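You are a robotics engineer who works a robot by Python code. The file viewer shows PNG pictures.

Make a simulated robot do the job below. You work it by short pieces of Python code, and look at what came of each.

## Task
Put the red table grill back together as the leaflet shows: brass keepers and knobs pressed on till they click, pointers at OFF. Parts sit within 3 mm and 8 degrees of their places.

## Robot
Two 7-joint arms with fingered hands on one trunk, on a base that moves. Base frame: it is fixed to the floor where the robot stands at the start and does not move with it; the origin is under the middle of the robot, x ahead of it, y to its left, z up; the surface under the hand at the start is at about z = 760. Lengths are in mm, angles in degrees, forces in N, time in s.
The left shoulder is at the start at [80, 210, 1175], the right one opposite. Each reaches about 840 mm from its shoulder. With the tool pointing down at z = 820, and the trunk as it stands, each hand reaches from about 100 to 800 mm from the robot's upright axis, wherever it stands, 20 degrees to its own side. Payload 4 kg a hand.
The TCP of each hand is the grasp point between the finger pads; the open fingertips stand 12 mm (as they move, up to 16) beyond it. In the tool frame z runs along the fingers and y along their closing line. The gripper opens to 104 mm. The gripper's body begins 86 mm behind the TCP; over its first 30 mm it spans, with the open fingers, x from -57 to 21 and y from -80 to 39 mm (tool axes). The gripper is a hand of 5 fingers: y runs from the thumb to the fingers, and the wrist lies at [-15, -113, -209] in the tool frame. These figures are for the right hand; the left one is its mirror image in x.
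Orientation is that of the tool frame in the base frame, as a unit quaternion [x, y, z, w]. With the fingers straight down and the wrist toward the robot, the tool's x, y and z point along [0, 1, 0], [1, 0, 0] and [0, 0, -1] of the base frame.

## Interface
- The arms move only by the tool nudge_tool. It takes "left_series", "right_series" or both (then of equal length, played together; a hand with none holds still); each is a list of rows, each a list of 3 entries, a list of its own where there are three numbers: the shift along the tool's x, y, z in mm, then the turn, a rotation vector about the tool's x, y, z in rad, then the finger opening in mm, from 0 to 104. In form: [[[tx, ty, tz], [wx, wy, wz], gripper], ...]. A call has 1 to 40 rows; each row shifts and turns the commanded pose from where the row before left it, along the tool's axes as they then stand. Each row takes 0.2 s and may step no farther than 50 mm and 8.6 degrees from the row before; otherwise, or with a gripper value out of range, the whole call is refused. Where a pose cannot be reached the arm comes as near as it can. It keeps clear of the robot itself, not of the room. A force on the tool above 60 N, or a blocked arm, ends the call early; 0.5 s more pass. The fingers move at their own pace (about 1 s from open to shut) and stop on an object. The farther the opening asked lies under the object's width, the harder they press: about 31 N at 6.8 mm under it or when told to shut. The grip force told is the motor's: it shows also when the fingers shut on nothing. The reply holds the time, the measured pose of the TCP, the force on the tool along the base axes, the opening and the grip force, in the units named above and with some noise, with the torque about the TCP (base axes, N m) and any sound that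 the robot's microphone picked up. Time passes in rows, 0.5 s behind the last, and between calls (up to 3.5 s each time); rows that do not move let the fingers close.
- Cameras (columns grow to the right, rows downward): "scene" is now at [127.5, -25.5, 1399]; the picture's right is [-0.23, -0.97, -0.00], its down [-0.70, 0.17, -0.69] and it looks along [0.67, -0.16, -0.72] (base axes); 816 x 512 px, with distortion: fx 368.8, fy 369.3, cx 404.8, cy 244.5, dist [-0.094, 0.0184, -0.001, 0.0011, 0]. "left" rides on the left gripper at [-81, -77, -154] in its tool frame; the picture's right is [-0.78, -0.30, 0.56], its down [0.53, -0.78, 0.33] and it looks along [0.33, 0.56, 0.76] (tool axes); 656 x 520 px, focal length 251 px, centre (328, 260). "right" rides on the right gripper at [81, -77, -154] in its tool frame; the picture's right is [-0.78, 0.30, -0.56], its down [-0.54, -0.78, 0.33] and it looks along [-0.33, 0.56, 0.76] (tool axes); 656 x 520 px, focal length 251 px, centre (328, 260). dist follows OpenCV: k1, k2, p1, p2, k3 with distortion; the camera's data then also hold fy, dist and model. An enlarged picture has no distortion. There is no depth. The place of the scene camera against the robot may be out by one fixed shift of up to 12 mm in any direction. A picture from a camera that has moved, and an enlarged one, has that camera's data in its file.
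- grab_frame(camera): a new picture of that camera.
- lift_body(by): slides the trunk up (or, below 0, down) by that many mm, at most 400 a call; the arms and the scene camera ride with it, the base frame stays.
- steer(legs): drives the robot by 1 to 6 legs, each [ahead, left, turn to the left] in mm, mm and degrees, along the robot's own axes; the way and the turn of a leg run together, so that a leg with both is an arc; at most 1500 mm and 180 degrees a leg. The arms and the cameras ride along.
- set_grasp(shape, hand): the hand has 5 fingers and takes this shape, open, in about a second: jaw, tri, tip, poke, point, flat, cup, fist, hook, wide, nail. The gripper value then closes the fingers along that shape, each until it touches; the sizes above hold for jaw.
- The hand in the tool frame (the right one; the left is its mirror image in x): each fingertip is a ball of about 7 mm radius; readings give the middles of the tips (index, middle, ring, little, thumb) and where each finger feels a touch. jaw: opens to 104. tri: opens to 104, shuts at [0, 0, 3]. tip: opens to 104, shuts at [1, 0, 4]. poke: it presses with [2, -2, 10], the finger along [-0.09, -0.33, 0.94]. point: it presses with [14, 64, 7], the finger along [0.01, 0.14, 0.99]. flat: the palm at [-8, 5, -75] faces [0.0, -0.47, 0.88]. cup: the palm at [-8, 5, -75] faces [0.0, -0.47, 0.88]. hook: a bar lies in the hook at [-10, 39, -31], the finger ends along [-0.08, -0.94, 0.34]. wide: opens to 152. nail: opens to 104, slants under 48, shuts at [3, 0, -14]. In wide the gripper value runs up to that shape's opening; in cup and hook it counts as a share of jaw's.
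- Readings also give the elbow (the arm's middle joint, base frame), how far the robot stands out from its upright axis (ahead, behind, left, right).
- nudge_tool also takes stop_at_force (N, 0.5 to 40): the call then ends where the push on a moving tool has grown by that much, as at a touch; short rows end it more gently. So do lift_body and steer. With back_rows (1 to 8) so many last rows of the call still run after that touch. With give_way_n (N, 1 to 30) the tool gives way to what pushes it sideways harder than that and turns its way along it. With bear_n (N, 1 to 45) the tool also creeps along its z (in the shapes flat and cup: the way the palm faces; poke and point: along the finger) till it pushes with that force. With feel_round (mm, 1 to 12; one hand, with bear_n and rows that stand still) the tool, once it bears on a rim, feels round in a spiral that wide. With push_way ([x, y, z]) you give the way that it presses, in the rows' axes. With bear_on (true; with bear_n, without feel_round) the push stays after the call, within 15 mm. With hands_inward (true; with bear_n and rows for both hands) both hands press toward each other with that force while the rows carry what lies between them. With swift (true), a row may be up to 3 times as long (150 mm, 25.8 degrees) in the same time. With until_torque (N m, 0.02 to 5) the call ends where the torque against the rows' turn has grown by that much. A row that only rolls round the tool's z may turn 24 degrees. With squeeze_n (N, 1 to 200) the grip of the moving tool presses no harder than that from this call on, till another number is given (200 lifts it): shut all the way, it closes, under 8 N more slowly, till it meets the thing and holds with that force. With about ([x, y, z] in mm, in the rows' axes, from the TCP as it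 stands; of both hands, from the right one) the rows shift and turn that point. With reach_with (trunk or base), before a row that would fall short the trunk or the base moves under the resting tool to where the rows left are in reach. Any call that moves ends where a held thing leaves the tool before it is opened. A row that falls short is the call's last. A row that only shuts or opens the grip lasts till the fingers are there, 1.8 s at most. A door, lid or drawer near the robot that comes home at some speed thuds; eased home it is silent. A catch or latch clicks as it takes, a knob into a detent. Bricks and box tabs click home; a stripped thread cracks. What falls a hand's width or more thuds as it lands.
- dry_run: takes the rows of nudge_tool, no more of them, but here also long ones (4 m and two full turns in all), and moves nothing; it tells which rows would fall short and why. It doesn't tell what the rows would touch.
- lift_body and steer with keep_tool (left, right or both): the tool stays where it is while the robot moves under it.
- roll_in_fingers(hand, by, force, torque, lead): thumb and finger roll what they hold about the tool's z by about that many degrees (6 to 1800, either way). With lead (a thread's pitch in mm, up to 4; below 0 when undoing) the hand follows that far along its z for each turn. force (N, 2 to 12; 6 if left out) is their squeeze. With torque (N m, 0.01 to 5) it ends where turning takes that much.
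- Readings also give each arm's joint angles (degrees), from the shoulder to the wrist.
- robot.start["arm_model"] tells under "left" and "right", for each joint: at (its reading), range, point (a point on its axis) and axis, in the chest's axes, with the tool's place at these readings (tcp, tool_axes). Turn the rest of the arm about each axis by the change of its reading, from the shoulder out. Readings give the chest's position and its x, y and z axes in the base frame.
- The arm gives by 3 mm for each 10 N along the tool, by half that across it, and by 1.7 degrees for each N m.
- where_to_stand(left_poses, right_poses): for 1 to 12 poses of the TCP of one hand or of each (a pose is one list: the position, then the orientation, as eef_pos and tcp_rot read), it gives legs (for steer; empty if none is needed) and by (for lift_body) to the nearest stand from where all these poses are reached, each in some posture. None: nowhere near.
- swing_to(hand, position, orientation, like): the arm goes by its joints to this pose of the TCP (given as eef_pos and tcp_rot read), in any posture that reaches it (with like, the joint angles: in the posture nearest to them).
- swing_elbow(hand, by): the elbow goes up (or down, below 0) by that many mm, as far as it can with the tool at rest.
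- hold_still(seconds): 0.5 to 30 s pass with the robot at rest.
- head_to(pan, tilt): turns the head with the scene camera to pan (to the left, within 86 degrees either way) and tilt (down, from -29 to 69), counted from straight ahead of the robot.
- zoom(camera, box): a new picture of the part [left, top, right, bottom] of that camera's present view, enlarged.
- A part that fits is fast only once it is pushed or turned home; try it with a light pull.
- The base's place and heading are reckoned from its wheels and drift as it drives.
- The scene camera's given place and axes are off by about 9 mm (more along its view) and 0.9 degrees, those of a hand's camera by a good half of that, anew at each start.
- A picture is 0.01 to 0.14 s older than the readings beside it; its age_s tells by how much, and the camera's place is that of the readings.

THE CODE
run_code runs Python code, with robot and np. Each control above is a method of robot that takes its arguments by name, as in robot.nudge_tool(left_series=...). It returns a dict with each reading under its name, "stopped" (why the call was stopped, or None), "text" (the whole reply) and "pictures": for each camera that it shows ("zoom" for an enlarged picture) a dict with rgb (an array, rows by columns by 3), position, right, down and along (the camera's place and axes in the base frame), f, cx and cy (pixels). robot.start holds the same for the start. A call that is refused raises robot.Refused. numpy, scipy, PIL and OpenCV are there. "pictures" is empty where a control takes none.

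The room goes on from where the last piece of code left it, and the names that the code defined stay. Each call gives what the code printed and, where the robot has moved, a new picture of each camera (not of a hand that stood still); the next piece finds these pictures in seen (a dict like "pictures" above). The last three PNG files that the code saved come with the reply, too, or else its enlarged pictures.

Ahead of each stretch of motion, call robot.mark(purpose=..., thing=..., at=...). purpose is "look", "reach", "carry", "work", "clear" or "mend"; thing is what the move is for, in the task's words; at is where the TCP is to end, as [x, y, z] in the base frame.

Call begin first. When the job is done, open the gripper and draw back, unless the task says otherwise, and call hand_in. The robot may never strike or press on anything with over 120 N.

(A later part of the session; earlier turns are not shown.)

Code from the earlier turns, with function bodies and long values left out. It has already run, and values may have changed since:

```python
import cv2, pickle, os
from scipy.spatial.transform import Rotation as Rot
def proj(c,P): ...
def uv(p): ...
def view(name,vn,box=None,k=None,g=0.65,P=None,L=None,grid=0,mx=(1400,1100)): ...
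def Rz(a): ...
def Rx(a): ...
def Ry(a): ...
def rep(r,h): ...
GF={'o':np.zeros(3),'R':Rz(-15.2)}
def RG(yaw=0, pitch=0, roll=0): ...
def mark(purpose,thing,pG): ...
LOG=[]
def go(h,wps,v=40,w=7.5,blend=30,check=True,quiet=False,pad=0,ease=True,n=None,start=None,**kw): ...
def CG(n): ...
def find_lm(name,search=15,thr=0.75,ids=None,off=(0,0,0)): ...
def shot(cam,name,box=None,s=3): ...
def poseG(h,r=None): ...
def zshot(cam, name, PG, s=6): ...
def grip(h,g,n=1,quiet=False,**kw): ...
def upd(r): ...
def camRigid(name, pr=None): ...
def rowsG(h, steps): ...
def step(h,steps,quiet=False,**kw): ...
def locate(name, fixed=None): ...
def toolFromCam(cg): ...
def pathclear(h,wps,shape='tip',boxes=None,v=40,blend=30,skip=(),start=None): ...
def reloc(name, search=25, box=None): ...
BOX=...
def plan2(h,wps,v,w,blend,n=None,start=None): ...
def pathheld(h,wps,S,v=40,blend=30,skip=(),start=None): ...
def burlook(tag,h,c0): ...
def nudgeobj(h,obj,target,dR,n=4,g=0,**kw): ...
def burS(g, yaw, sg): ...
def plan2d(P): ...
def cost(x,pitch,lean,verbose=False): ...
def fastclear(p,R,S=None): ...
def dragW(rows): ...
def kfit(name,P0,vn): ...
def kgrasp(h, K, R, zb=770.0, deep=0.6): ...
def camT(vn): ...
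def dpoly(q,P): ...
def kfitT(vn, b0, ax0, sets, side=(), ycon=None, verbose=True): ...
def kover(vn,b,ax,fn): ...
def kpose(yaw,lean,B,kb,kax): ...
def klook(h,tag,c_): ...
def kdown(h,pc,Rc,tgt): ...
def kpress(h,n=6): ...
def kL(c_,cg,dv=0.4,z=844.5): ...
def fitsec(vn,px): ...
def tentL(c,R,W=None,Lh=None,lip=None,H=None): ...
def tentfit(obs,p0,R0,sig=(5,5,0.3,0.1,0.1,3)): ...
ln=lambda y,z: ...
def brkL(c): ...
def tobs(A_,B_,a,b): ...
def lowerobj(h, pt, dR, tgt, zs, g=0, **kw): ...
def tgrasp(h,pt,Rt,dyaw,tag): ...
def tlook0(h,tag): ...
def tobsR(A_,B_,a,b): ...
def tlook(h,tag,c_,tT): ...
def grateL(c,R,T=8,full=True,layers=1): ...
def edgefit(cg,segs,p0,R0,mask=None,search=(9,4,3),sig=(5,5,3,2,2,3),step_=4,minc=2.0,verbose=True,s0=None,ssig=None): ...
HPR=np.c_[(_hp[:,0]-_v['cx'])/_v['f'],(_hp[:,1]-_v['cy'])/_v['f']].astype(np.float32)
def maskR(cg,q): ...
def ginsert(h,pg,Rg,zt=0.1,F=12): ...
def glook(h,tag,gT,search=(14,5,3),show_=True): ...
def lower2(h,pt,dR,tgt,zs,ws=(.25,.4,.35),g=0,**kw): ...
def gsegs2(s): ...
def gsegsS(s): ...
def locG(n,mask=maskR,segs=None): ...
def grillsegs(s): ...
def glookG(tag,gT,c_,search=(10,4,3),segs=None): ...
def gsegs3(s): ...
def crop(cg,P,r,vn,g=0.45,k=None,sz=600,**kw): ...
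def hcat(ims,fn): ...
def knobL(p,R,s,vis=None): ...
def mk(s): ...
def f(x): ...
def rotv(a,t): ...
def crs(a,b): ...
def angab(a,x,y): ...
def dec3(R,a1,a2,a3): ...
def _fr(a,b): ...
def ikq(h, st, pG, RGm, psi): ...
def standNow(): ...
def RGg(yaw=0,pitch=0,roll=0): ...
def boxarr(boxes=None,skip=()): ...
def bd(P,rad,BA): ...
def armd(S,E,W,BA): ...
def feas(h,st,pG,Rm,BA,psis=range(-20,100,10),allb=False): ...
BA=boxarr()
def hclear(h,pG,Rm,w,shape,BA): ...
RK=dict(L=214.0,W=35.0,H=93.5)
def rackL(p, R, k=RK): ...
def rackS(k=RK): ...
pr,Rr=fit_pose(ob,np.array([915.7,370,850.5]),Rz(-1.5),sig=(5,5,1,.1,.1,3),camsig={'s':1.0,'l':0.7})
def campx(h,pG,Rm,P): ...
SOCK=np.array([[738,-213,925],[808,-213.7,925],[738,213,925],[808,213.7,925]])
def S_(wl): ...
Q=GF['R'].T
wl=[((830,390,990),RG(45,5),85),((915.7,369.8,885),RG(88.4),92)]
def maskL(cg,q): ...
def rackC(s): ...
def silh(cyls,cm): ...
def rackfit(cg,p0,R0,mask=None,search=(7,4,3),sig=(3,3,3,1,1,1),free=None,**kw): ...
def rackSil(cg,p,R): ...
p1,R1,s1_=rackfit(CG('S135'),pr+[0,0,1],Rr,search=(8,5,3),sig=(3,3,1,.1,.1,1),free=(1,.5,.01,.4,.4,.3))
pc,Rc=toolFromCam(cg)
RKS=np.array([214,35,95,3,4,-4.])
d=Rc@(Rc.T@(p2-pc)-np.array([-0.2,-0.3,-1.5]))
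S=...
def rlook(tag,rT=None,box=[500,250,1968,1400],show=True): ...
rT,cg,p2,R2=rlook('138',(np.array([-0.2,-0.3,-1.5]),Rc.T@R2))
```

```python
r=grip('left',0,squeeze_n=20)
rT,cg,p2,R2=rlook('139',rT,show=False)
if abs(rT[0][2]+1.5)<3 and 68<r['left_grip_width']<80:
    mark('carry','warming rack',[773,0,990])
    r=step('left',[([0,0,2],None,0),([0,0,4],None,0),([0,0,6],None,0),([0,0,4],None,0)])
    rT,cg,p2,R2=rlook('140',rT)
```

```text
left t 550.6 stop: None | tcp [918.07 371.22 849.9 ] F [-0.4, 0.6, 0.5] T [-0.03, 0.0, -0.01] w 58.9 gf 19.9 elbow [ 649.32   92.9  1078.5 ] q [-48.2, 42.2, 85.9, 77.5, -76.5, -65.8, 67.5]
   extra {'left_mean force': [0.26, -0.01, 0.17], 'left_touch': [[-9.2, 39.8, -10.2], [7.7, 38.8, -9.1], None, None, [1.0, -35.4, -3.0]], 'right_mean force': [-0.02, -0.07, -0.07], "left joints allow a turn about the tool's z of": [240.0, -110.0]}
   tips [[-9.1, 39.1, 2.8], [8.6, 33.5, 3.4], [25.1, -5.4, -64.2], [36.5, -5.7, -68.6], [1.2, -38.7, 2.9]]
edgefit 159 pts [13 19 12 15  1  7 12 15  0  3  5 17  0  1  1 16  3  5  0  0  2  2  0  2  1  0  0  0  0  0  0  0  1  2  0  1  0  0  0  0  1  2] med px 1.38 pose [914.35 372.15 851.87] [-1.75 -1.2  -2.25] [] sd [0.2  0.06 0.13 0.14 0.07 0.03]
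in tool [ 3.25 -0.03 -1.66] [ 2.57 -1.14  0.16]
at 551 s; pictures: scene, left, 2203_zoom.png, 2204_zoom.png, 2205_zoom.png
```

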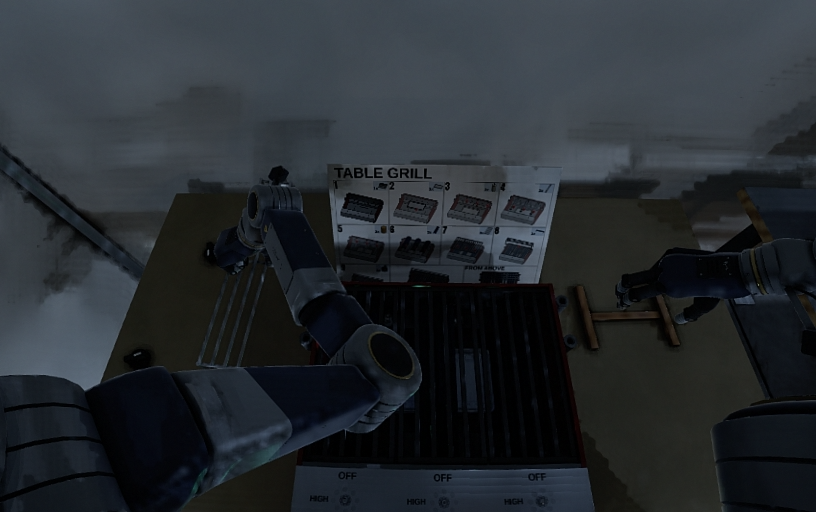

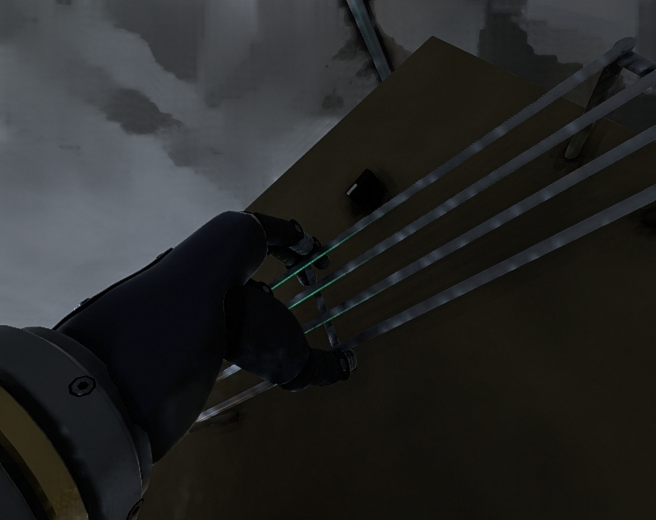

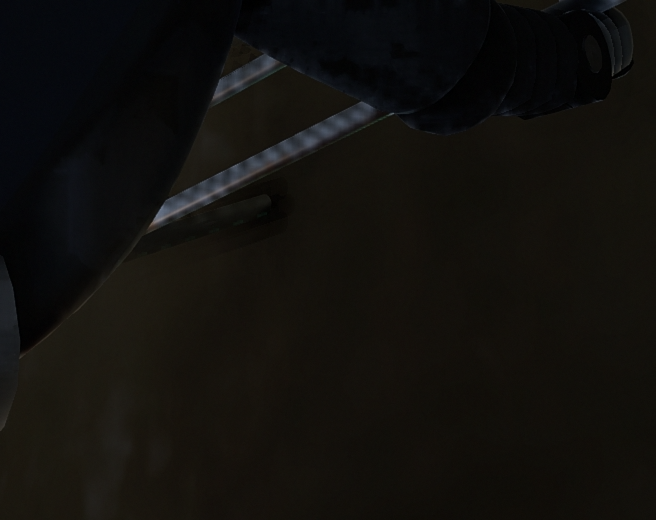

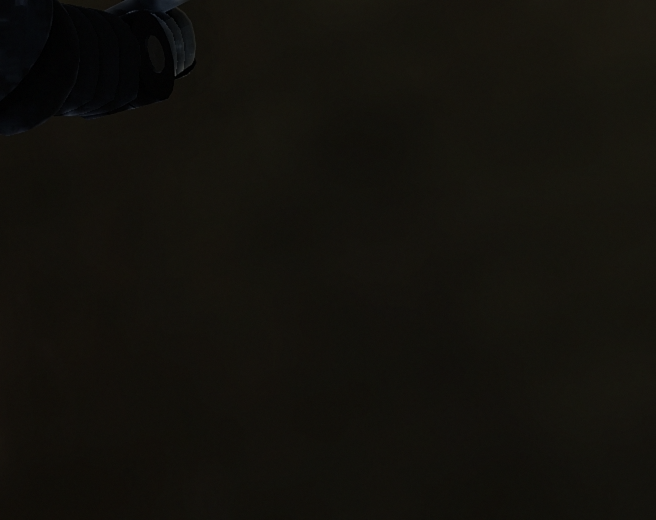

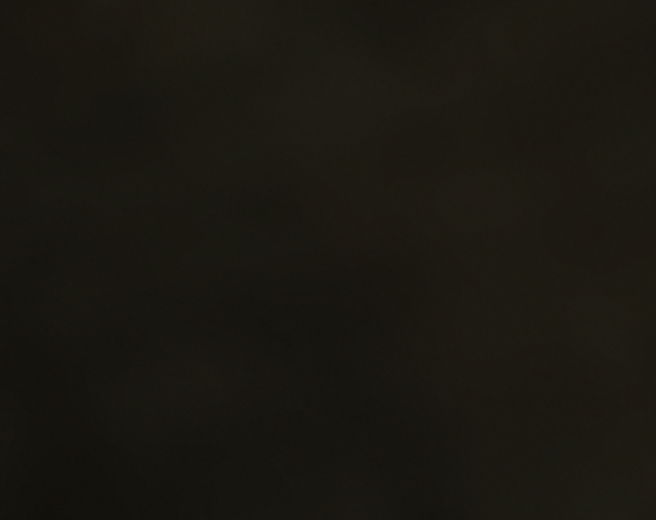

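```python
cg=CG('L139');pc,Rc=toolFromCam(cg)
best=None
for ax_ in(-4,-5.5,-7):
  for yz in(-1.5,0,1.5):
    R0=Rc@Rx(ax_)@Rz(yz)@np.diag([-1,1,-1.]);p0=pc+Rc@[0.2,2,-6.5]
    p,R,_=rackfit(cg,p0,R0,mask=maskL,search=(20,12,6,3),sig=(3,3,3,3,2,3))
    print('   in tool',(Rc.T@(p-pc)).round(2),Rot.from_matrix(Rc.T@R@np.diag([-1,1,-1.])).as_rotvec(degrees=True).round(2))
view(cg,'b',box=[500,50,1968,1400],g=0.45,mx=(1400,1300))
zshot('right','R139h',np.array([[916,370,850],[916,300,760],[700,440,880]]),6);view(CG('R139h'),'a',g=0.5,mx=(1000,900))
zshot('scene','S139',np.array([[u,v,z] for u in(680,950) for v in(310,430) for z in(760,870)]),6);view(CG('S139'),'c',g=0.45,L=rackL(p1,R1),mx=(1100,1300))
```

```text
edgefit 188 pts [ 8 20 16  7  1  7 14 10  1  1 18 13  1  2 16  8  3  7  0  0  2  3  6 12  0  0  0  0  0  0  1  0  2  2  2  2  0  0  0  1  2] med px 1.13 pose [915.72 374.45 853.64] [-0.67 -1.04  6.21] [] sd [0.15 0.07 0.17 0.08 0.08 0.03]
   in tool [ 1.95  2.32 -3.42] [-5.9  -0.93 -0.99]
edgefit 381 pts [16 14 32 33  7  5 36 37  3  3 35 38  5  5 27 35  9  8  0  0  1  0 11  6  0  0  0  0  0  0  2  2  2  2  2  2  0  0  0  0  1  2] med px 0.25 pose [917.68 374.06 857.54] [-2.62  0.44  6.21] [] sd [0.08 0.04 0.09 0.05 0.04 0.01]
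   in tool [-0.02  2.01 -7.32] [-5.89  0.43  1.05]
edgefit 381 pts [16 14 32 33  7  5 36 37  3  3 35 38  5  5 27 35  9  8  0  0  1  0 11  6  0  0  0  0  0  0  2  2  2  2  2  2  0  0  0  0  1  2] med px 0.24 pose [917.68 374.06 857.53] [-2.62  0.44  6.21] [] sd [0.08 0.04 0.09 0.05 0.04 0.01]
   in tool [-0.02  2.01 -7.31] [-5.89  0.43  1.05]
edgefit 187 pts [ 9 21 15  7  1  8 16 10  1  2 17 11  1  2 17  7  3  7  0  0  2  1  6 12  0  0  0  0  0  0  1  0  2  2  2  2  0  0  0  0  1  1] med px 1.29 pose [915.76 374.34 853.8 ] [-0.71 -1.15  6.2 ] [] sd [0.17 0.07 0.18 0.09 0.09 0.03]
   in tool [ 1.9   2.21 -3.58] [-5.89 -1.05 -0.96]
edgefit 382 pts [16 14 32 33  7  5 36 37  3  3 35 38  5  5 27 35 10  8  0  0  1  0 11  6  0  0  0  0  0  0  2  2  2  2  2  2  0  0  0  0  1  2] med px 0.24 pose [917.68 374.06 857.53] [-2.62  0.44  6.21] [] sd [0.08 0.04 0.09 0.05 0.04 0.02]
   in tool [-0.02  2.01 -7.31] [-5.9   0.43  1.05]
edgefit 382 pts [16 14 32 33  7  5 36 37  3  3 35 38  5  5 27 35 10  8  0  0  1  0 11  6  0  0  0  0  0  0  2  2  2  2  2  2  0  0  0  0  1  2] med px 0.23 pose [917.68 374.06 857.53] [-2.62  0.44  6.21] [] sd [0.08 0.04 0.09 0.05 0.04 0.02]
   in tool [-0.02  2.01 -7.31] [-5.9   0.44  1.04]
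edgefit 188 pts [10 20 16  6  0  8 15  9  1  1 18 13  1  2 16  7  3  9  0  0  2  2  6 11  0  0  0  0  0  0  0  1  2  2  2  2  0  0  0  1  2] med px 1.16 pose [915.83 374.45 853.62] [-0.64 -0.91  6.28] [] sd [0.18 0.07 0.18 0.09 0.08 0.03]
   in tool [ 1.84  2.32 -3.4 ] [-5.97 -0.8  -1.01]
edgefit 380 pts [16 14 32 33  7  5 36 37  3  3 34 38  5  5 27 35 10  7  0  0  1  0 11  6  0  0  0  0  0  0  2  2  2  2  2  2  0  0  0  0  1  2] med px 0.23 pose [917.68 374.06 857.54] [-2.62  0.44  6.22] [] sd [0.08 0.04 0.09 0.04 0.04 0.02]
   in tool [-0.03  2.01 -7.31] [-5.9   0.44  1.04]
edgefit 379 pts [16 14 32 33  7  5 36 37  3  3 34 38  5  5 26 35 10  7  0  0  1  0 11  6  0  0  0  0  0  0  2  2  2  2  2  2  0  0  0  0  1  2] med px 0.24 pose [917.68 374.06 857.54] [-2.62  0.44  6.22] [] sd [0.08 0.04 0.09 0.04 0.04 0.02]
   in tool [-0.03  2.01 -7.31] [-5.9   0.44  1.04]
at 551 s; pictures: b.png, a.png, c.png
```

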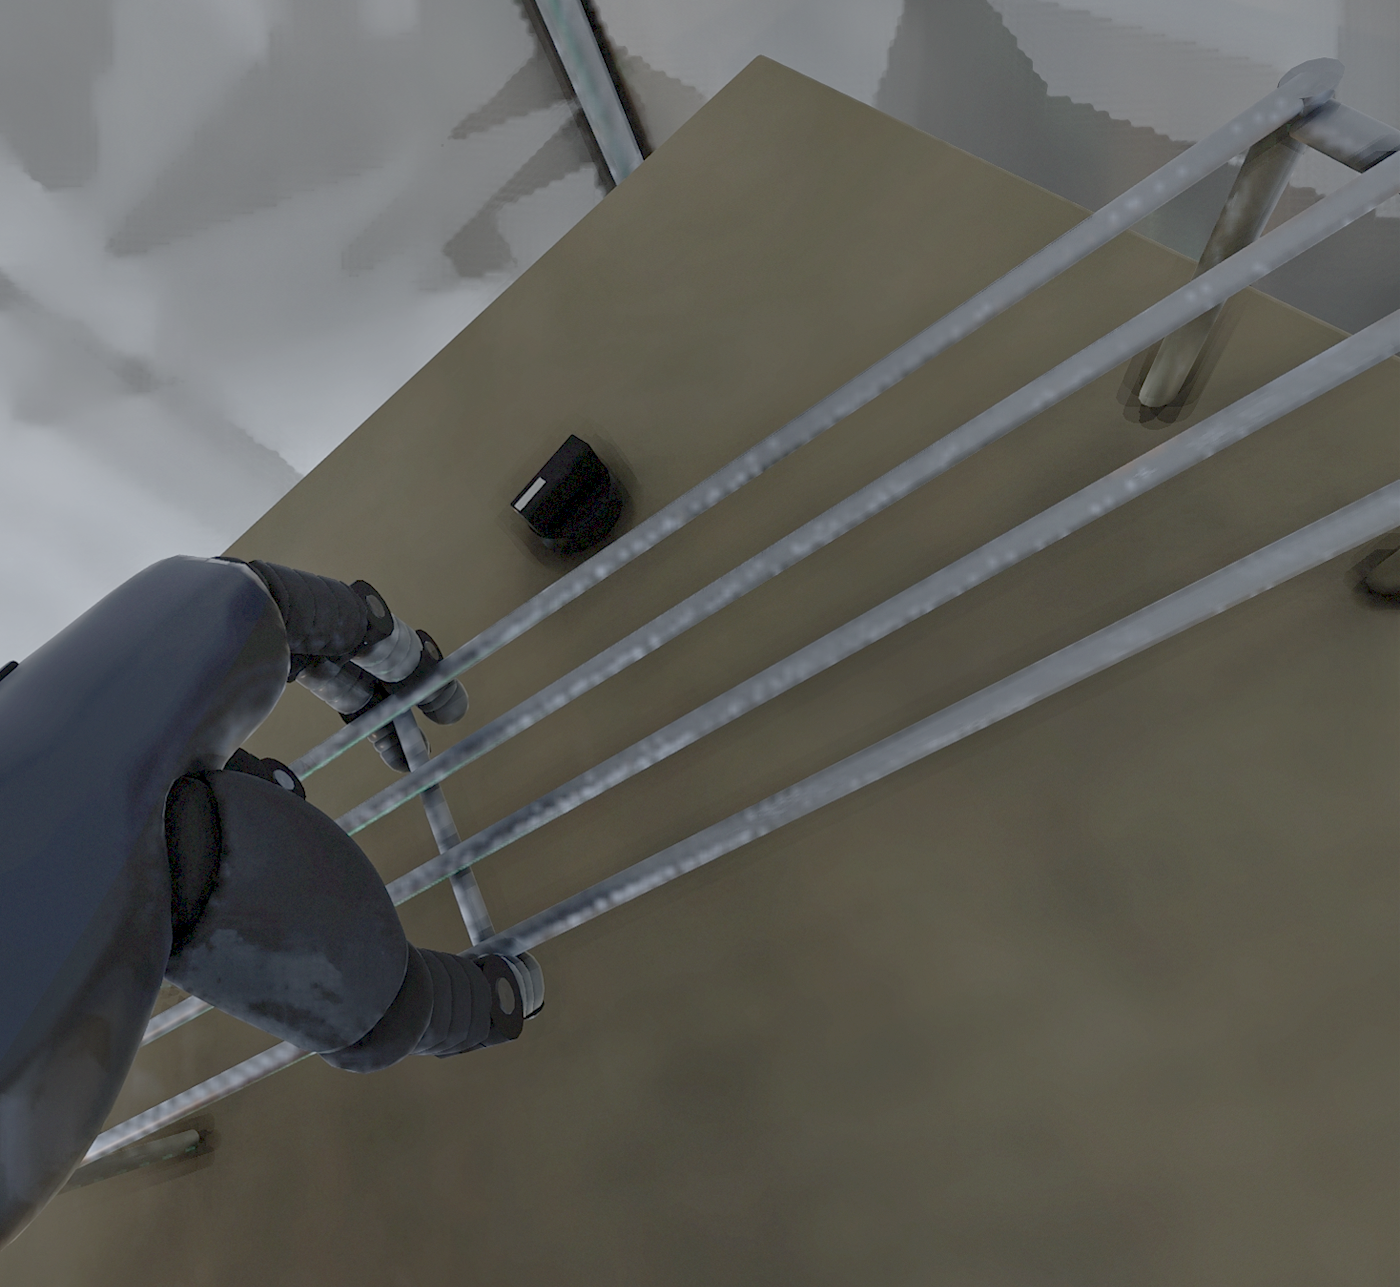

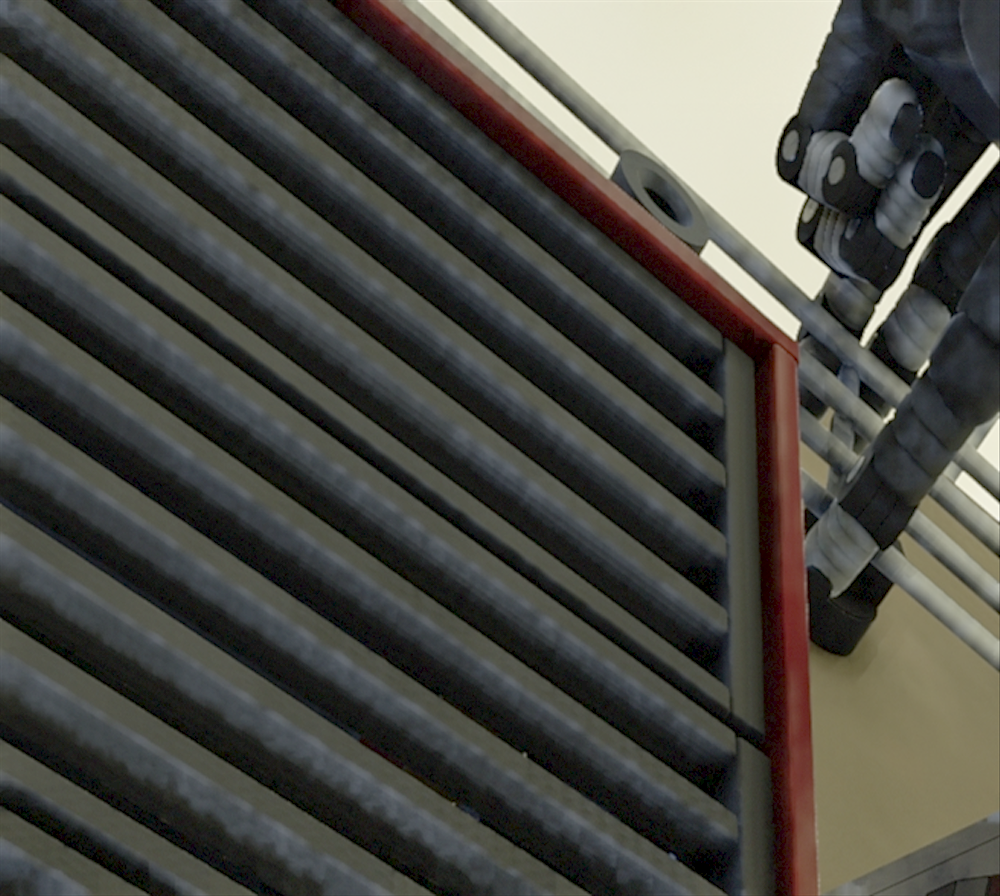

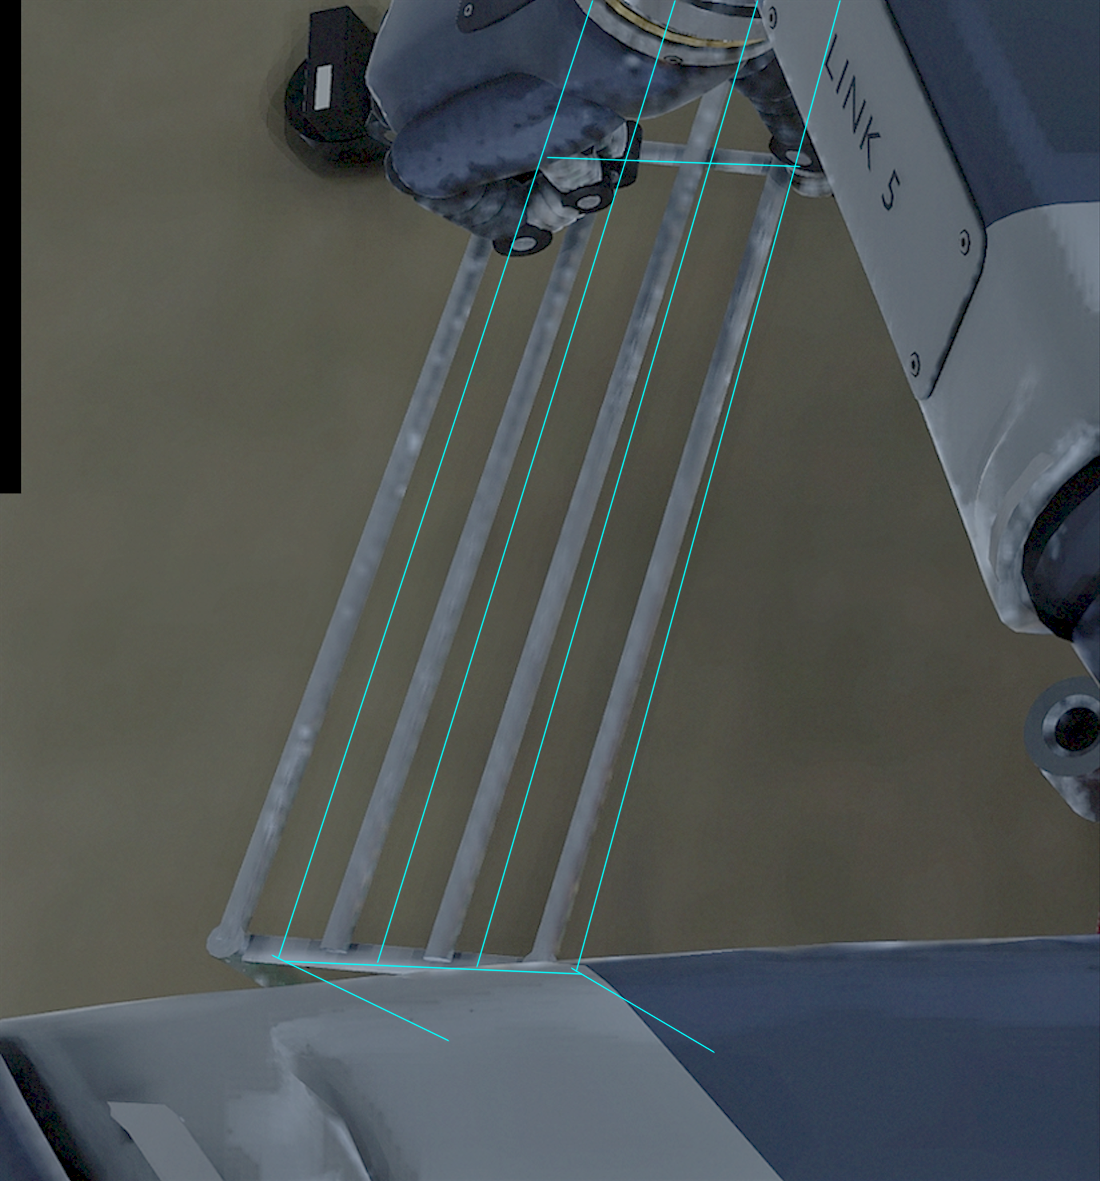

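```python
R0=Rc@Rx(-5.9)@Rz(1.0)@np.diag([-1,1,-1.]);p2,R2,_=rackfit(cg,pc+Rc@[0,2,-7.3],R0,mask=maskL,search=(12,6,3));rT=(Rc.T@(p2-pc),Rc.T@R2)
mark('carry','warming rack',[773,0,990])
ax_=R2[:,0];dR=lambda a:Rot.from_rotvec(np.radians(a)*ax_).as_matrix()
r=step('left',[([0,0,2],dR(-0.5),0),([0,0,4],dR(-1.4),0),([0,0,6],dR(-1.9),0),([0,0,6],dR(-1.6),0),([0,0,3],dR(-0.7),0),([0,0,0],None,0),([0,0,0],None,0)])
rT,cg,p2,R2=rlook('140',rT,box=[500,50,1968,1400])
```

```text
edgefit 382 pts [16 14 32 33  7  5 36 37  3  3 35 38  5  5 27 35 10  8  0  0  1  0 11  6  0  0  0  0  0  0  2  2  2  2  2  2  0  0  0  0  1  2] med px 0.24 pose [917.68 374.06 857.53] [-2.62  0.44  6.22] [] sd [0.08 0.04 0.09 0.04 0.04 0.02]
left t 552.7 stop: None | tcp [919.15 370.97 871.2 ] F [-0.3, -0.1, -3.9] T [0.01, 0.01, -0.02] w 59.0 gf 19.8 elbow [ 663.25   91.4  1093.1 ] q [-44.9, 46.2, 86.1, 81.8, -72.0, -69.0, 57.5]
   extra {'left_mean force': [0.08, -0.18, -4.17], 'left_touch': [[-10.2, 39.1, -9.8], [8.7, 40.6, -10.0], None, None, [-0.1, -35.5, -2.8]], 'right_mean force': [0.02, 0.0, -0.02], "left joints allow a turn about the tool's z of": [250.0, -120.0]}
edgefit 403 pts [17 14 33 34  8  5 37 37  3  3 39 39  5  3 33 35 11 11  3  0  0  0 10  7  0  0  0  0  0  0  2  2  2  2  2  2  0  0  0  0  2  2] med px 0.18 pose [918.44 375.39 879.6 ] [-2.7   2.31  0.12] [] sd [0.07 0.03 0.09 0.05 0.04 0.01]
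in tool [-0.02  2.2  -7.61] [-6.07  2.17  0.91]
at 553 s; pictures: scene, left, b.png
```

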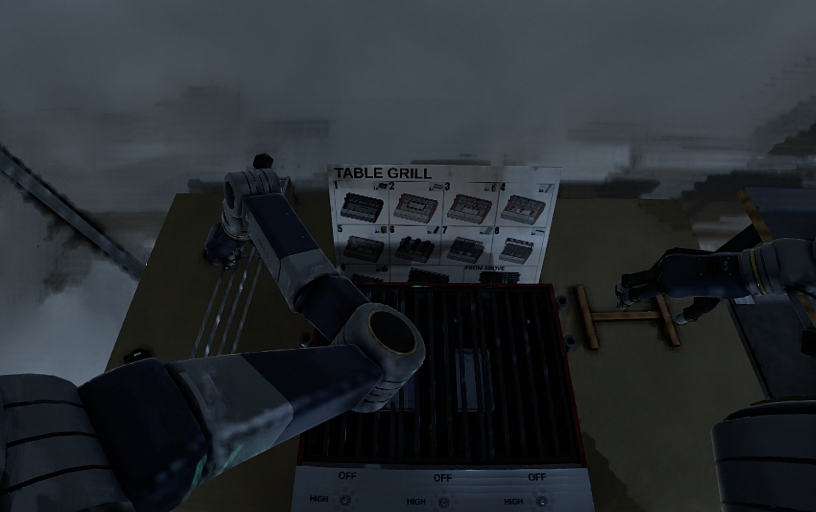

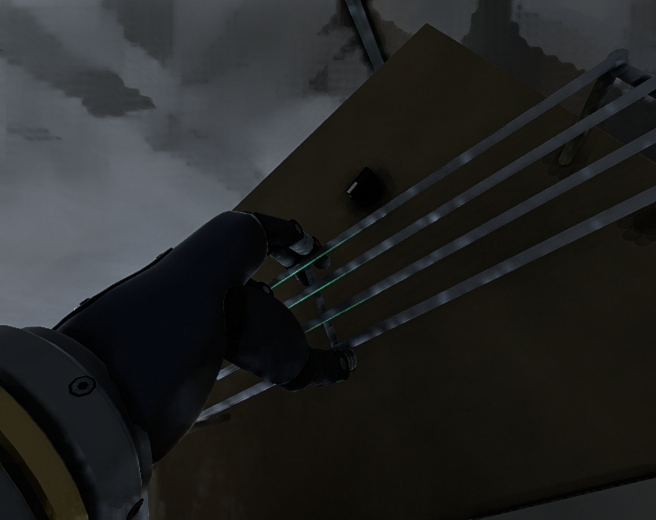

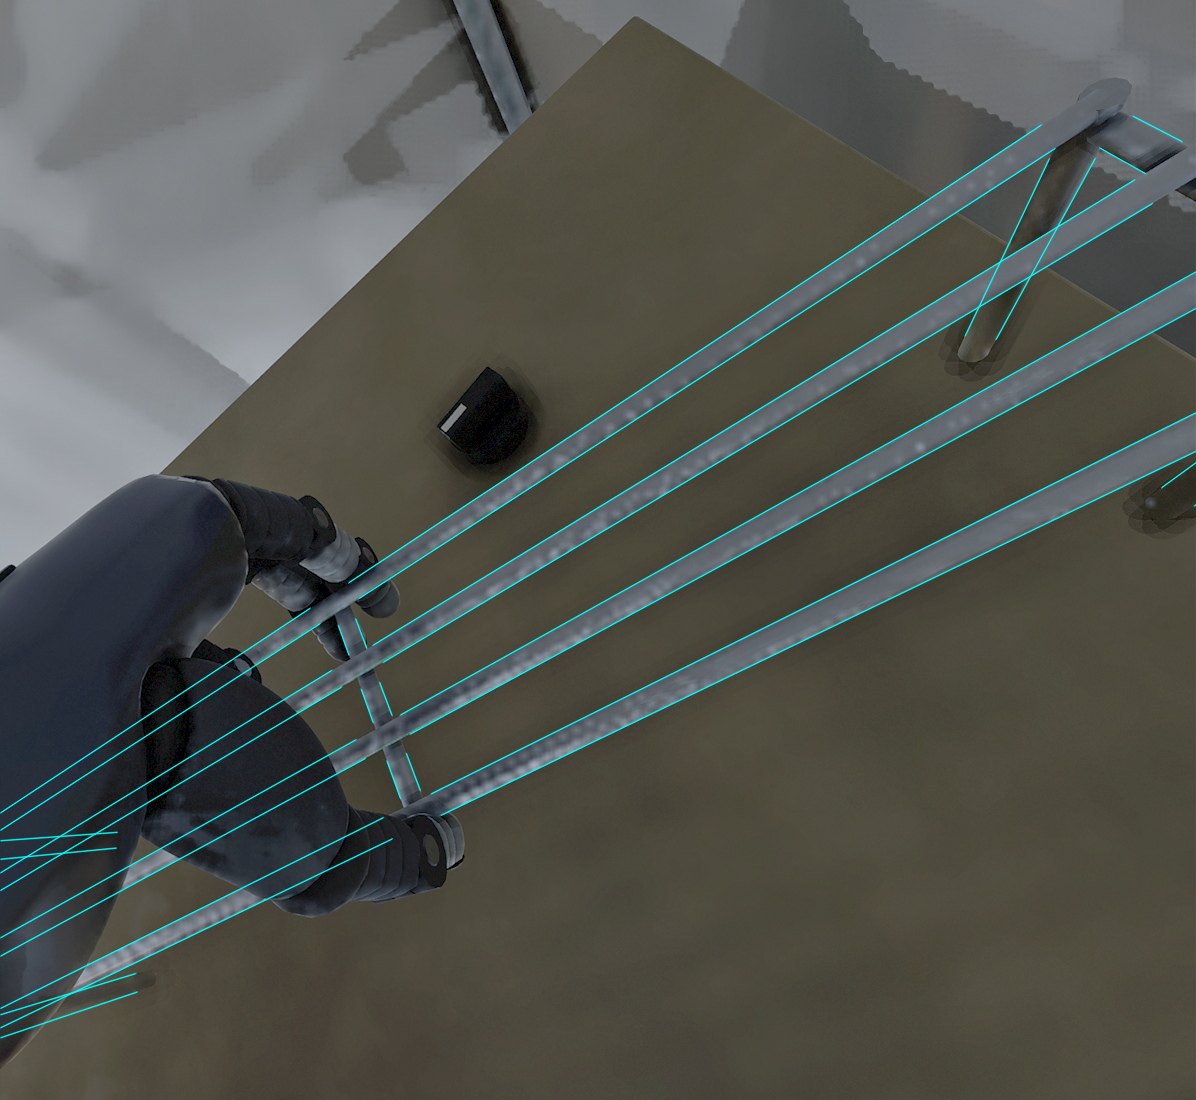

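```python
r=upd(robot.lift_body(by=150));LOG.append(r['text']);rep(r,'left');print(r['stopped'],standNow())
rT,cg,p2,R2=rlook('141',rT,box=[500,50,1968,1400],show=False)
def rackpose(p,yaw,tilt=0): 
    # tool pose for the rack's middle at p, long axis at yaw, level
    Rt=Rz(yaw)@Ry(tilt)@rT[1].T;return np.array(p,float)-Rt@rT[0],GF['R']@Rt
RS=rackS();RS_t=RS.copy();RS_t[:,:3]=rT[0]+RS[:,:3]@rT[1].T
w2=[(*rackpose(p,yw),0) for p,yw in[((850,385,1036),-6),((765,395,1042),-28),((748,300,1042),-58),((765,120,1042),-80),((773,0,1040),-90)]]
print(pathheld('left',w2,RS_t,skip=('rack','table'),blend=50),pathheld('left',w2,RS_t,skip=[k for k in BOX if not k.startswith('leaf')],blend=50))
rows=plan2('left',w2+[(*rackpose((773,0,985),-90),0)],28,5,50);print(len(rows),robot.dry_run(left_series=rows)['text'].split('\n')[0])
for p,R_,g in w2:
    f_=feas('left',standNow(),p,Q@R_,BA,psis=(-50,-30,-10,0,20));print([(a_[1],int(a_[0]),a_[2][0],a_[2][1]) for a_ in sorted(f_,key=lambda a:a[1])])
view(cg,'b',box=[500,50,1968,1400],g=0.5,L=rackSil(cg,p2,R2),mx=(900,900))
```

```text
left t 555.1 stop: None | tcp [ 917.94  370.47 1020.9 ] F [0.7, -0.6, -4.3] T [0.0, -0.04, 0.03] w 58.5 gf 19.6 elbow [ 664.43   93.33 1248.8 ] q [-45.1, 46.4, 86.6, 81.8, -72.3, -68.6, 57.5]
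   extra {'left_touch': [[-9.8, 39.9, -9.1], [9.2, 39.6, -9.5], None, None, [-0.6, -35.4, -2.8]]}
None (np.float64(451.1547457153291), np.float64(47.885803684010824), np.float64(-0.10342531075678191), np.float64(1452.3))
edgefit 400 pts [19 14 33 33  9  6 36 37  3  3 38 39  5  4 35 35 10  8  2  0  0  0  9  6  0  0  0  0  0  0  2  2  2  2  2  2  0  0  0  0  2  2] med px 0.24 pose [ 918.35  374.93 1027.07] [-2.56  1.74  0.46] [] sd [0.08 0.03 0.1  0.05 0.04 0.01]
in tool [-0.23  2.02 -7.51] [-6.36  1.45  0.83]
((18.2, 'wallR'), [769.0, 14.0, 1033.0]) ((33.2, 'leaf16'), [753.0, 339.0, 1035.0])
28 every row is in reach
[(-50, 46, -60, 39), (-30, 34, -61, 24), (-10, 23, -45, 10), (0, 19, 8, 6), (20, 13, 72, 17)]
[(-50, 20, -75, 41), (-50, 2, 105, -41), (-30, 22, 85, -28), (-30, 12, -95, 28), (-10, 28, 48, -18), (0, 28, 19, -16), (20, 28, -32, -22)]
[(-50, 20, 75, -46), (-50, 2, -105, 46), (-30, 21, 51, -36), (-10, 21, 21, -31), (0, 21, 3, -30), (20, 21, -31, -33)]
[(-50, 25, 44, -41), (-30, 30, 26, -27), (-10, 30, -11, -16), (0, 30, -44, -14), (20, 10, 80, 21), (20, 7, -100, -21)]
[(-50, 26, 53, -40), (-30, 40, 50, -24), (-10, 31, 61, -9), (0, 27, -58, 4), (20, 22, 12, 16)]
at 555 s; pictures: scene, right, left, b.png
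```

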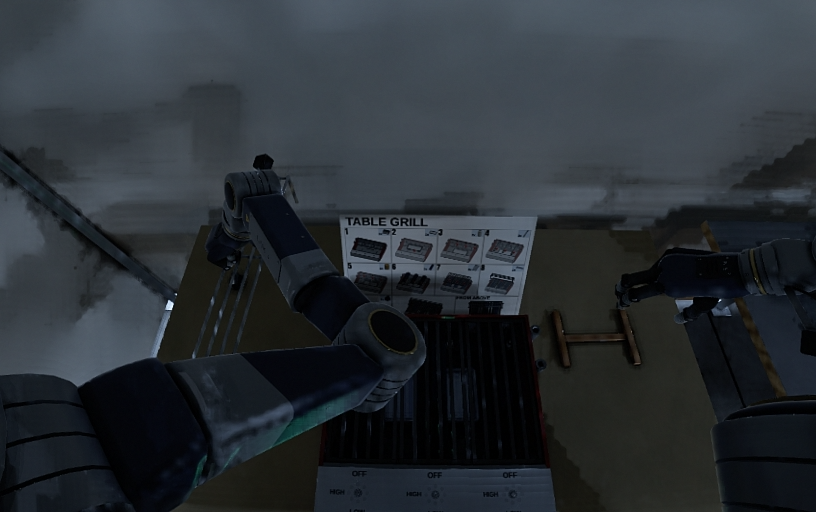

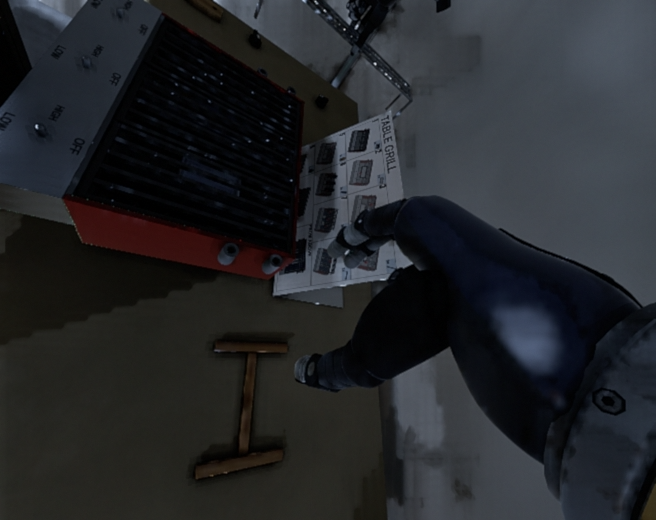

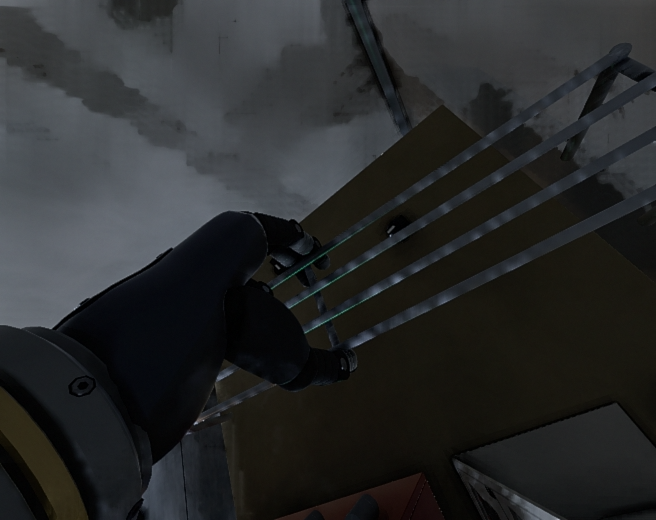

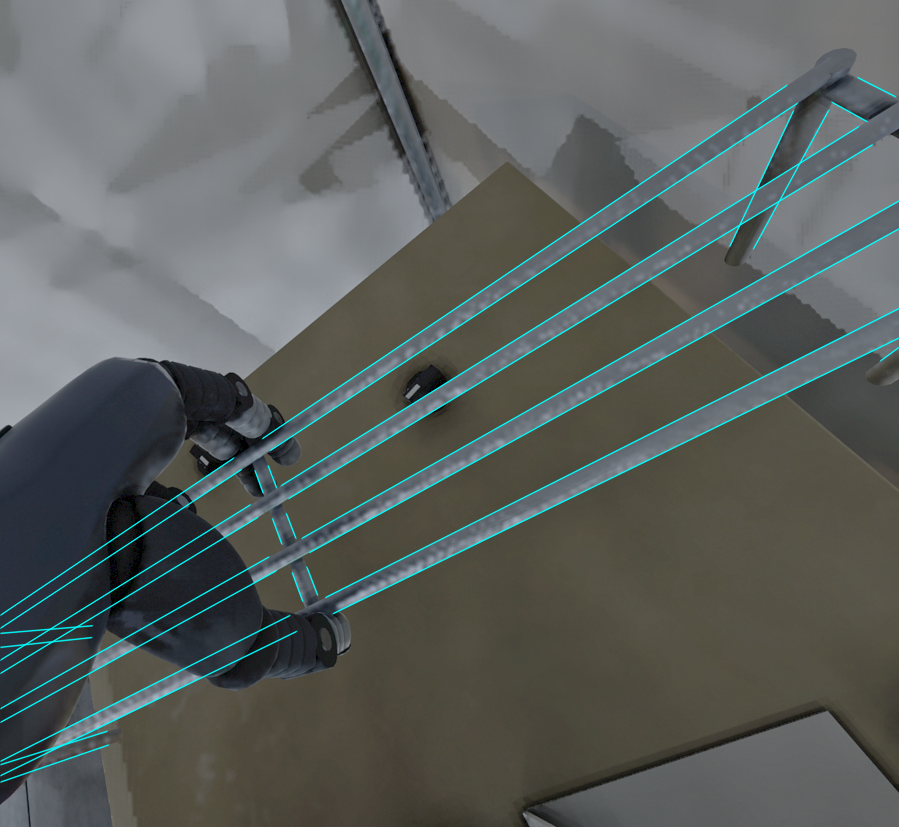

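```python
w2=[(*rackpose(p,yw),0) for p,yw in[((850,385,1040),-6),((765,395,1052),-28),((748,300,1054),-58),((765,120,1052),-80),((773,0,1044),-90)]]
print(pathheld('left',w2,RS_t,skip=('rack','table'),blend=50),pathheld('left',w2,RS_t,skip=[k for k in BOX if not k.startswith('leaf')],blend=50))
r=go('left',w2,v=26,w=4.5,blend=50,pad=1)
reloc('S142');Q=GF['R'].T
n='L142';shot('left',n,None,3);find_lm(n,search=14);locate(n);cg=CG(n);pc,Rc=toolFromCam(cg)
p2,R2,_=rackfit(cg,pc+Rc@rT[0],Rc@rT[1],mask=maskL,search=(14,6,3),sig=(3,3,3,2,2,2));rT=(Rc.T@(p2-pc),Rc.T@R2)
print('in tool',rT[0].round(2),Rot.from_matrix(rT[1]@np.diag([-1,1,-1.])).as_rotvec(degrees=True).round(2))
def sockL(r=(10.5,6.7,4.5)):
    t=np.linspace(0,2*np.pi,41);return [s+np.c_[a*np.cos(t),a*np.sin(t),0*t] for s in SOCK for a in r[:1]]
view(cg,'b',g=0.5,L=rackSil(cg,p2,R2)+sockL(),mx=(1500,1200))
```

```text
((22.5, 'sock808_1'), [770.0, 0.0, 1037.0]) ((38.3, 'leaf17'), [753.0, 340.0, 1046.0])
left t 561.2 stop: None | tcp [ 769.36    1.1  1038.1 ] F [-0.1, -0.3, -4.9] T [-0.03, 0.04, 0.02] w 57.5 gf 19.3 elbow [ 440.69  -28.75 1441.4 ] q [-103.1, 85.4, 131.7, 103.3, -59.0, -21.1, -18.2]
   extra {'left_touch': [[-8.8, 41.0, -11.0], [9.2, 41.9, -9.4], None, None, [0.2, -34.6, -3.1]], "left joints allow a turn about the tool's z of": [0.0, 0.0]}
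reloc 34 marks; median px 0.15 robot [444.2  49.    0. ] drift [0.1 0.  0. ] 0.02
locate L142 29 pts, shift [ 0.27 -0.08  0.01 -0.02  0.07 -0.15] med res 0.11 max 1.5
edgefit 379 pts [17 14 30 34  8  6 34 37  3  3 31 39  5  4 23 34 11 10  2  0  0  0 10  8  0  0  0  0  0  0  2  2  2  2  2  2  0  0  0  0  2  2] med px 0.23 pose [ 773.44    0.47 1044.95] [-89.83   0.14   0.17] [] sd [0.03 0.08 0.09 0.04 0.05 0.01]
in tool [ 0.08  2.35 -7.39] [-6.21  1.54  0.7 ]
at 561 s; pictures: scene, left, b.png
```

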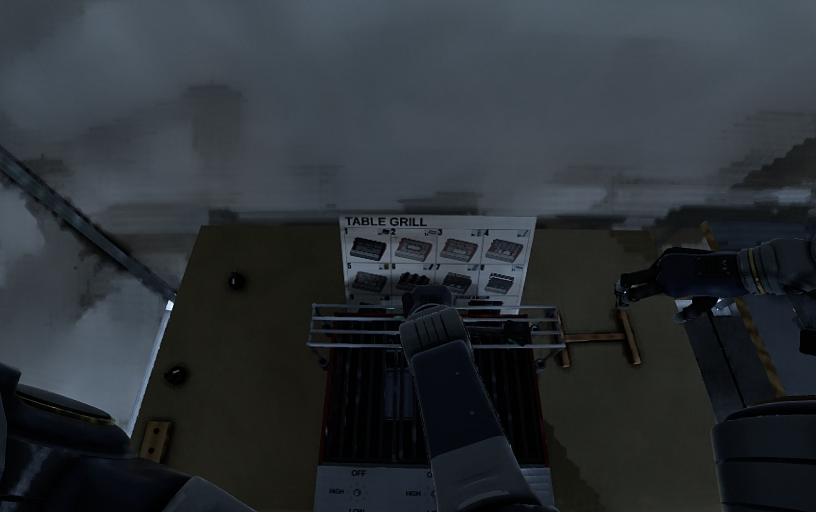

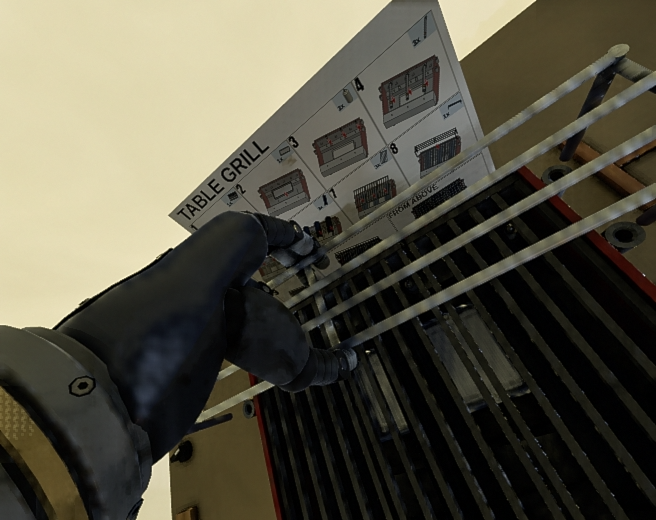

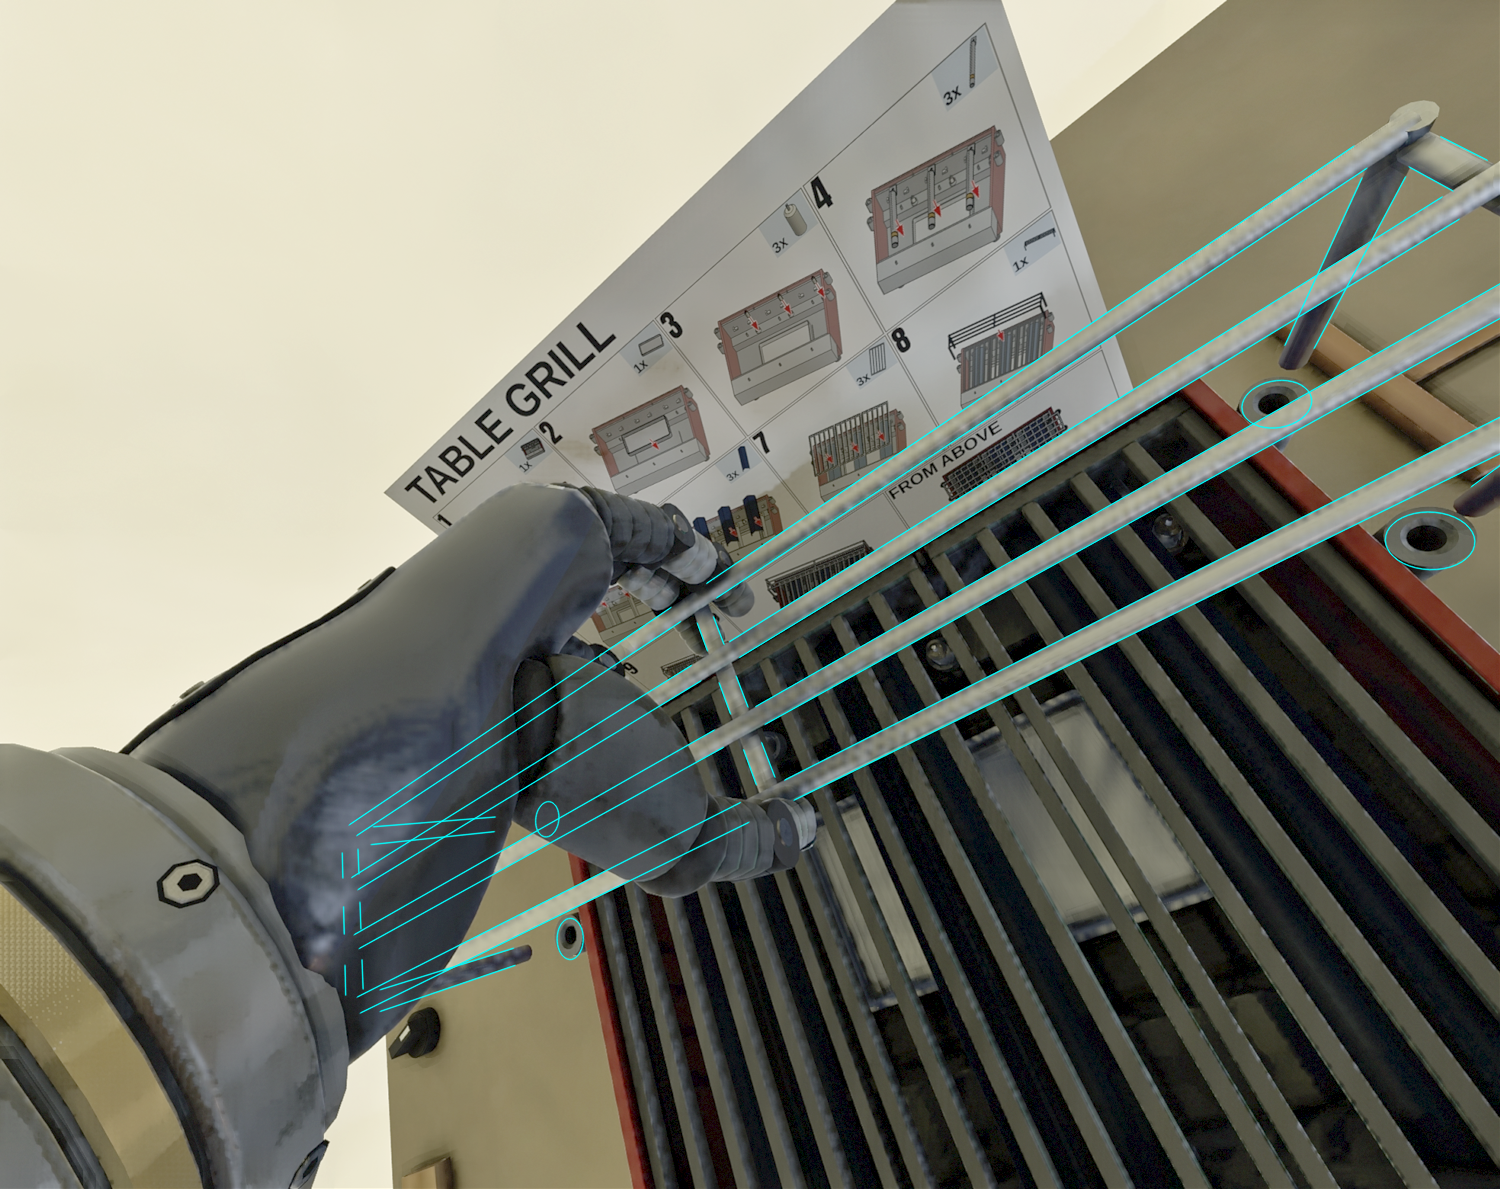

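```python
def sockC(): return [([s[0],s[1],922.5],[s[0],s[1],905],10.5) for s in SOCK]
def circsegs(c,r,n=16,pol=0):
    t=np.linspace(0,2*np.pi,n+1);k=1/np.cos(np.pi/n)**.66;P=np.array(c)+np.c_[r*k*np.cos(t),r*k*np.sin(t),0*t];return [(P[i],P[i+1],pol) for i in range(n)]
def sockfit(cg,s,search=(5,3),verbose=False):
    p,_,_=edgefit(cg,lambda _:circsegs([0,0,0],10.5)+circsegs([0,0,0],6.5,12),s,np.eye(3),search=search,sig=(2,2,.01,.01,.01,.01),step_=1,minc=1.0,verbose=verbose);return p
for nm,ii in[('S136l',(2,3)),('S136s',(0,1)),('S135n',(2,)),('L135',(2,3)),('R133',(0,1))]:
    for i in ii: print(nm,i,sockfit(CG(nm) if nm[0]!='R' else locG(nm),SOCK[i]).round(2))
def legs(p,R): return p+np.array([[214,35,-92],[214,-35,-92],[-214,35,-92],[-214,-35,-92]])[[1,0,3,2]]@R.T
print(legs(p2,R2).round(1))
def scene2(tag,p,R):
    out=[]
    for e,sg in(('l',1),('r',-1)):
        zshot('scene','S'+tag+e,np.array([[u,213*sg,z] for u in(715,830) for z in(900,p[2]+10)]),6);cs=CG('S'+tag+e)
        t=np.linspace(0,2*np.pi,25);Ls=rackSil(cs,p,R)+sockL()+[x+np.c_[4*np.cos(t),4*np.sin(t),0*t] for x in legs(p,R)]
        q=proj(cs,np.array([[u,213*sg+v,z] for u in(720,826) for v in(-20,20) for z in(915,p[2]+5)]));out.append(view(cs,'s'+e,box=[int(q[:,0].min()),int(q[:,1].min()),int(q[:,0].max()),int(q[:,1].max())],g=0.5,L=Ls,mx=(800,1000))['img'])
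    hcat(out,'c')
scene2('142',p2,R2)
for nm,S in[('down',[([0,0,-6],None,0)]*11),('left',[([0,3,0],None,0)]*2),('right',[([0,-3,0],None,0)]*2),('back',[([-3,0,0],None,0)]*2),('yaw+',[([0,0,0],Rz(1),0)]*2),('yaw-',[([0,0,0],Rz(-1),0)]*2)]:
    print(nm,robot.dry_run(left_series=rowsG('left',S))['text'].split('\n')[0][:200])
```

```text
S136l 2 [738.41 213.89 925.  ]
S136l 3 [809.16 214.49 925.  ]
S136s 0 [ 738.26 -214.33  925.  ]
S136s 1 [ 808.57 -214.21  925.  ]
S135n 2 [738.47 214.99 925.  ]
L135 2 [738.12 213.71 925.  ]
L135 3 [809.01 213.59 925.  ]
locate R133 6 pts, shift [-1.1  -1.62 -0.07 -0.1  -0.11  0.02] med res 0.08 max 1.6
edgefit 58 pts [31 20  2  5] med px 0.17 pose [ 626.35 -207.74 1065.33] [0.08 0.   0.01] [] sd [0.19 0.25 0.15 0.03 0.04 0.02]
R133 0 [ 738.98 -213.34  925.  ]
locate R133 6 pts, shift [-1.1  -1.62 -0.07 -0.1  -0.11  0.02] med res 0.08 max 1.6
edgefit 58 pts [31 20  2  5] med px 0.17 pose [ 626.35 -207.74 1065.33] [0.08 0.   0.01] [] sd [0.19 0.25 0.15 0.03 0.04 0.02]
R133 1 [ 809.18 -213.5   925.  ]
[[ 739.3 -213.4  952.3]
 [ 809.3 -213.2  952.5]
 [ 738.1  214.6  953.4]
 [ 808.1  214.8  953.6]]
down every row is in reach
left every row is in reach
right every row is in reach
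back every row is in reach
yaw+ every row is in reach
yaw- every row is in reach
at 561 s; pictures: scene, sl.png, sr.png, c.png
```

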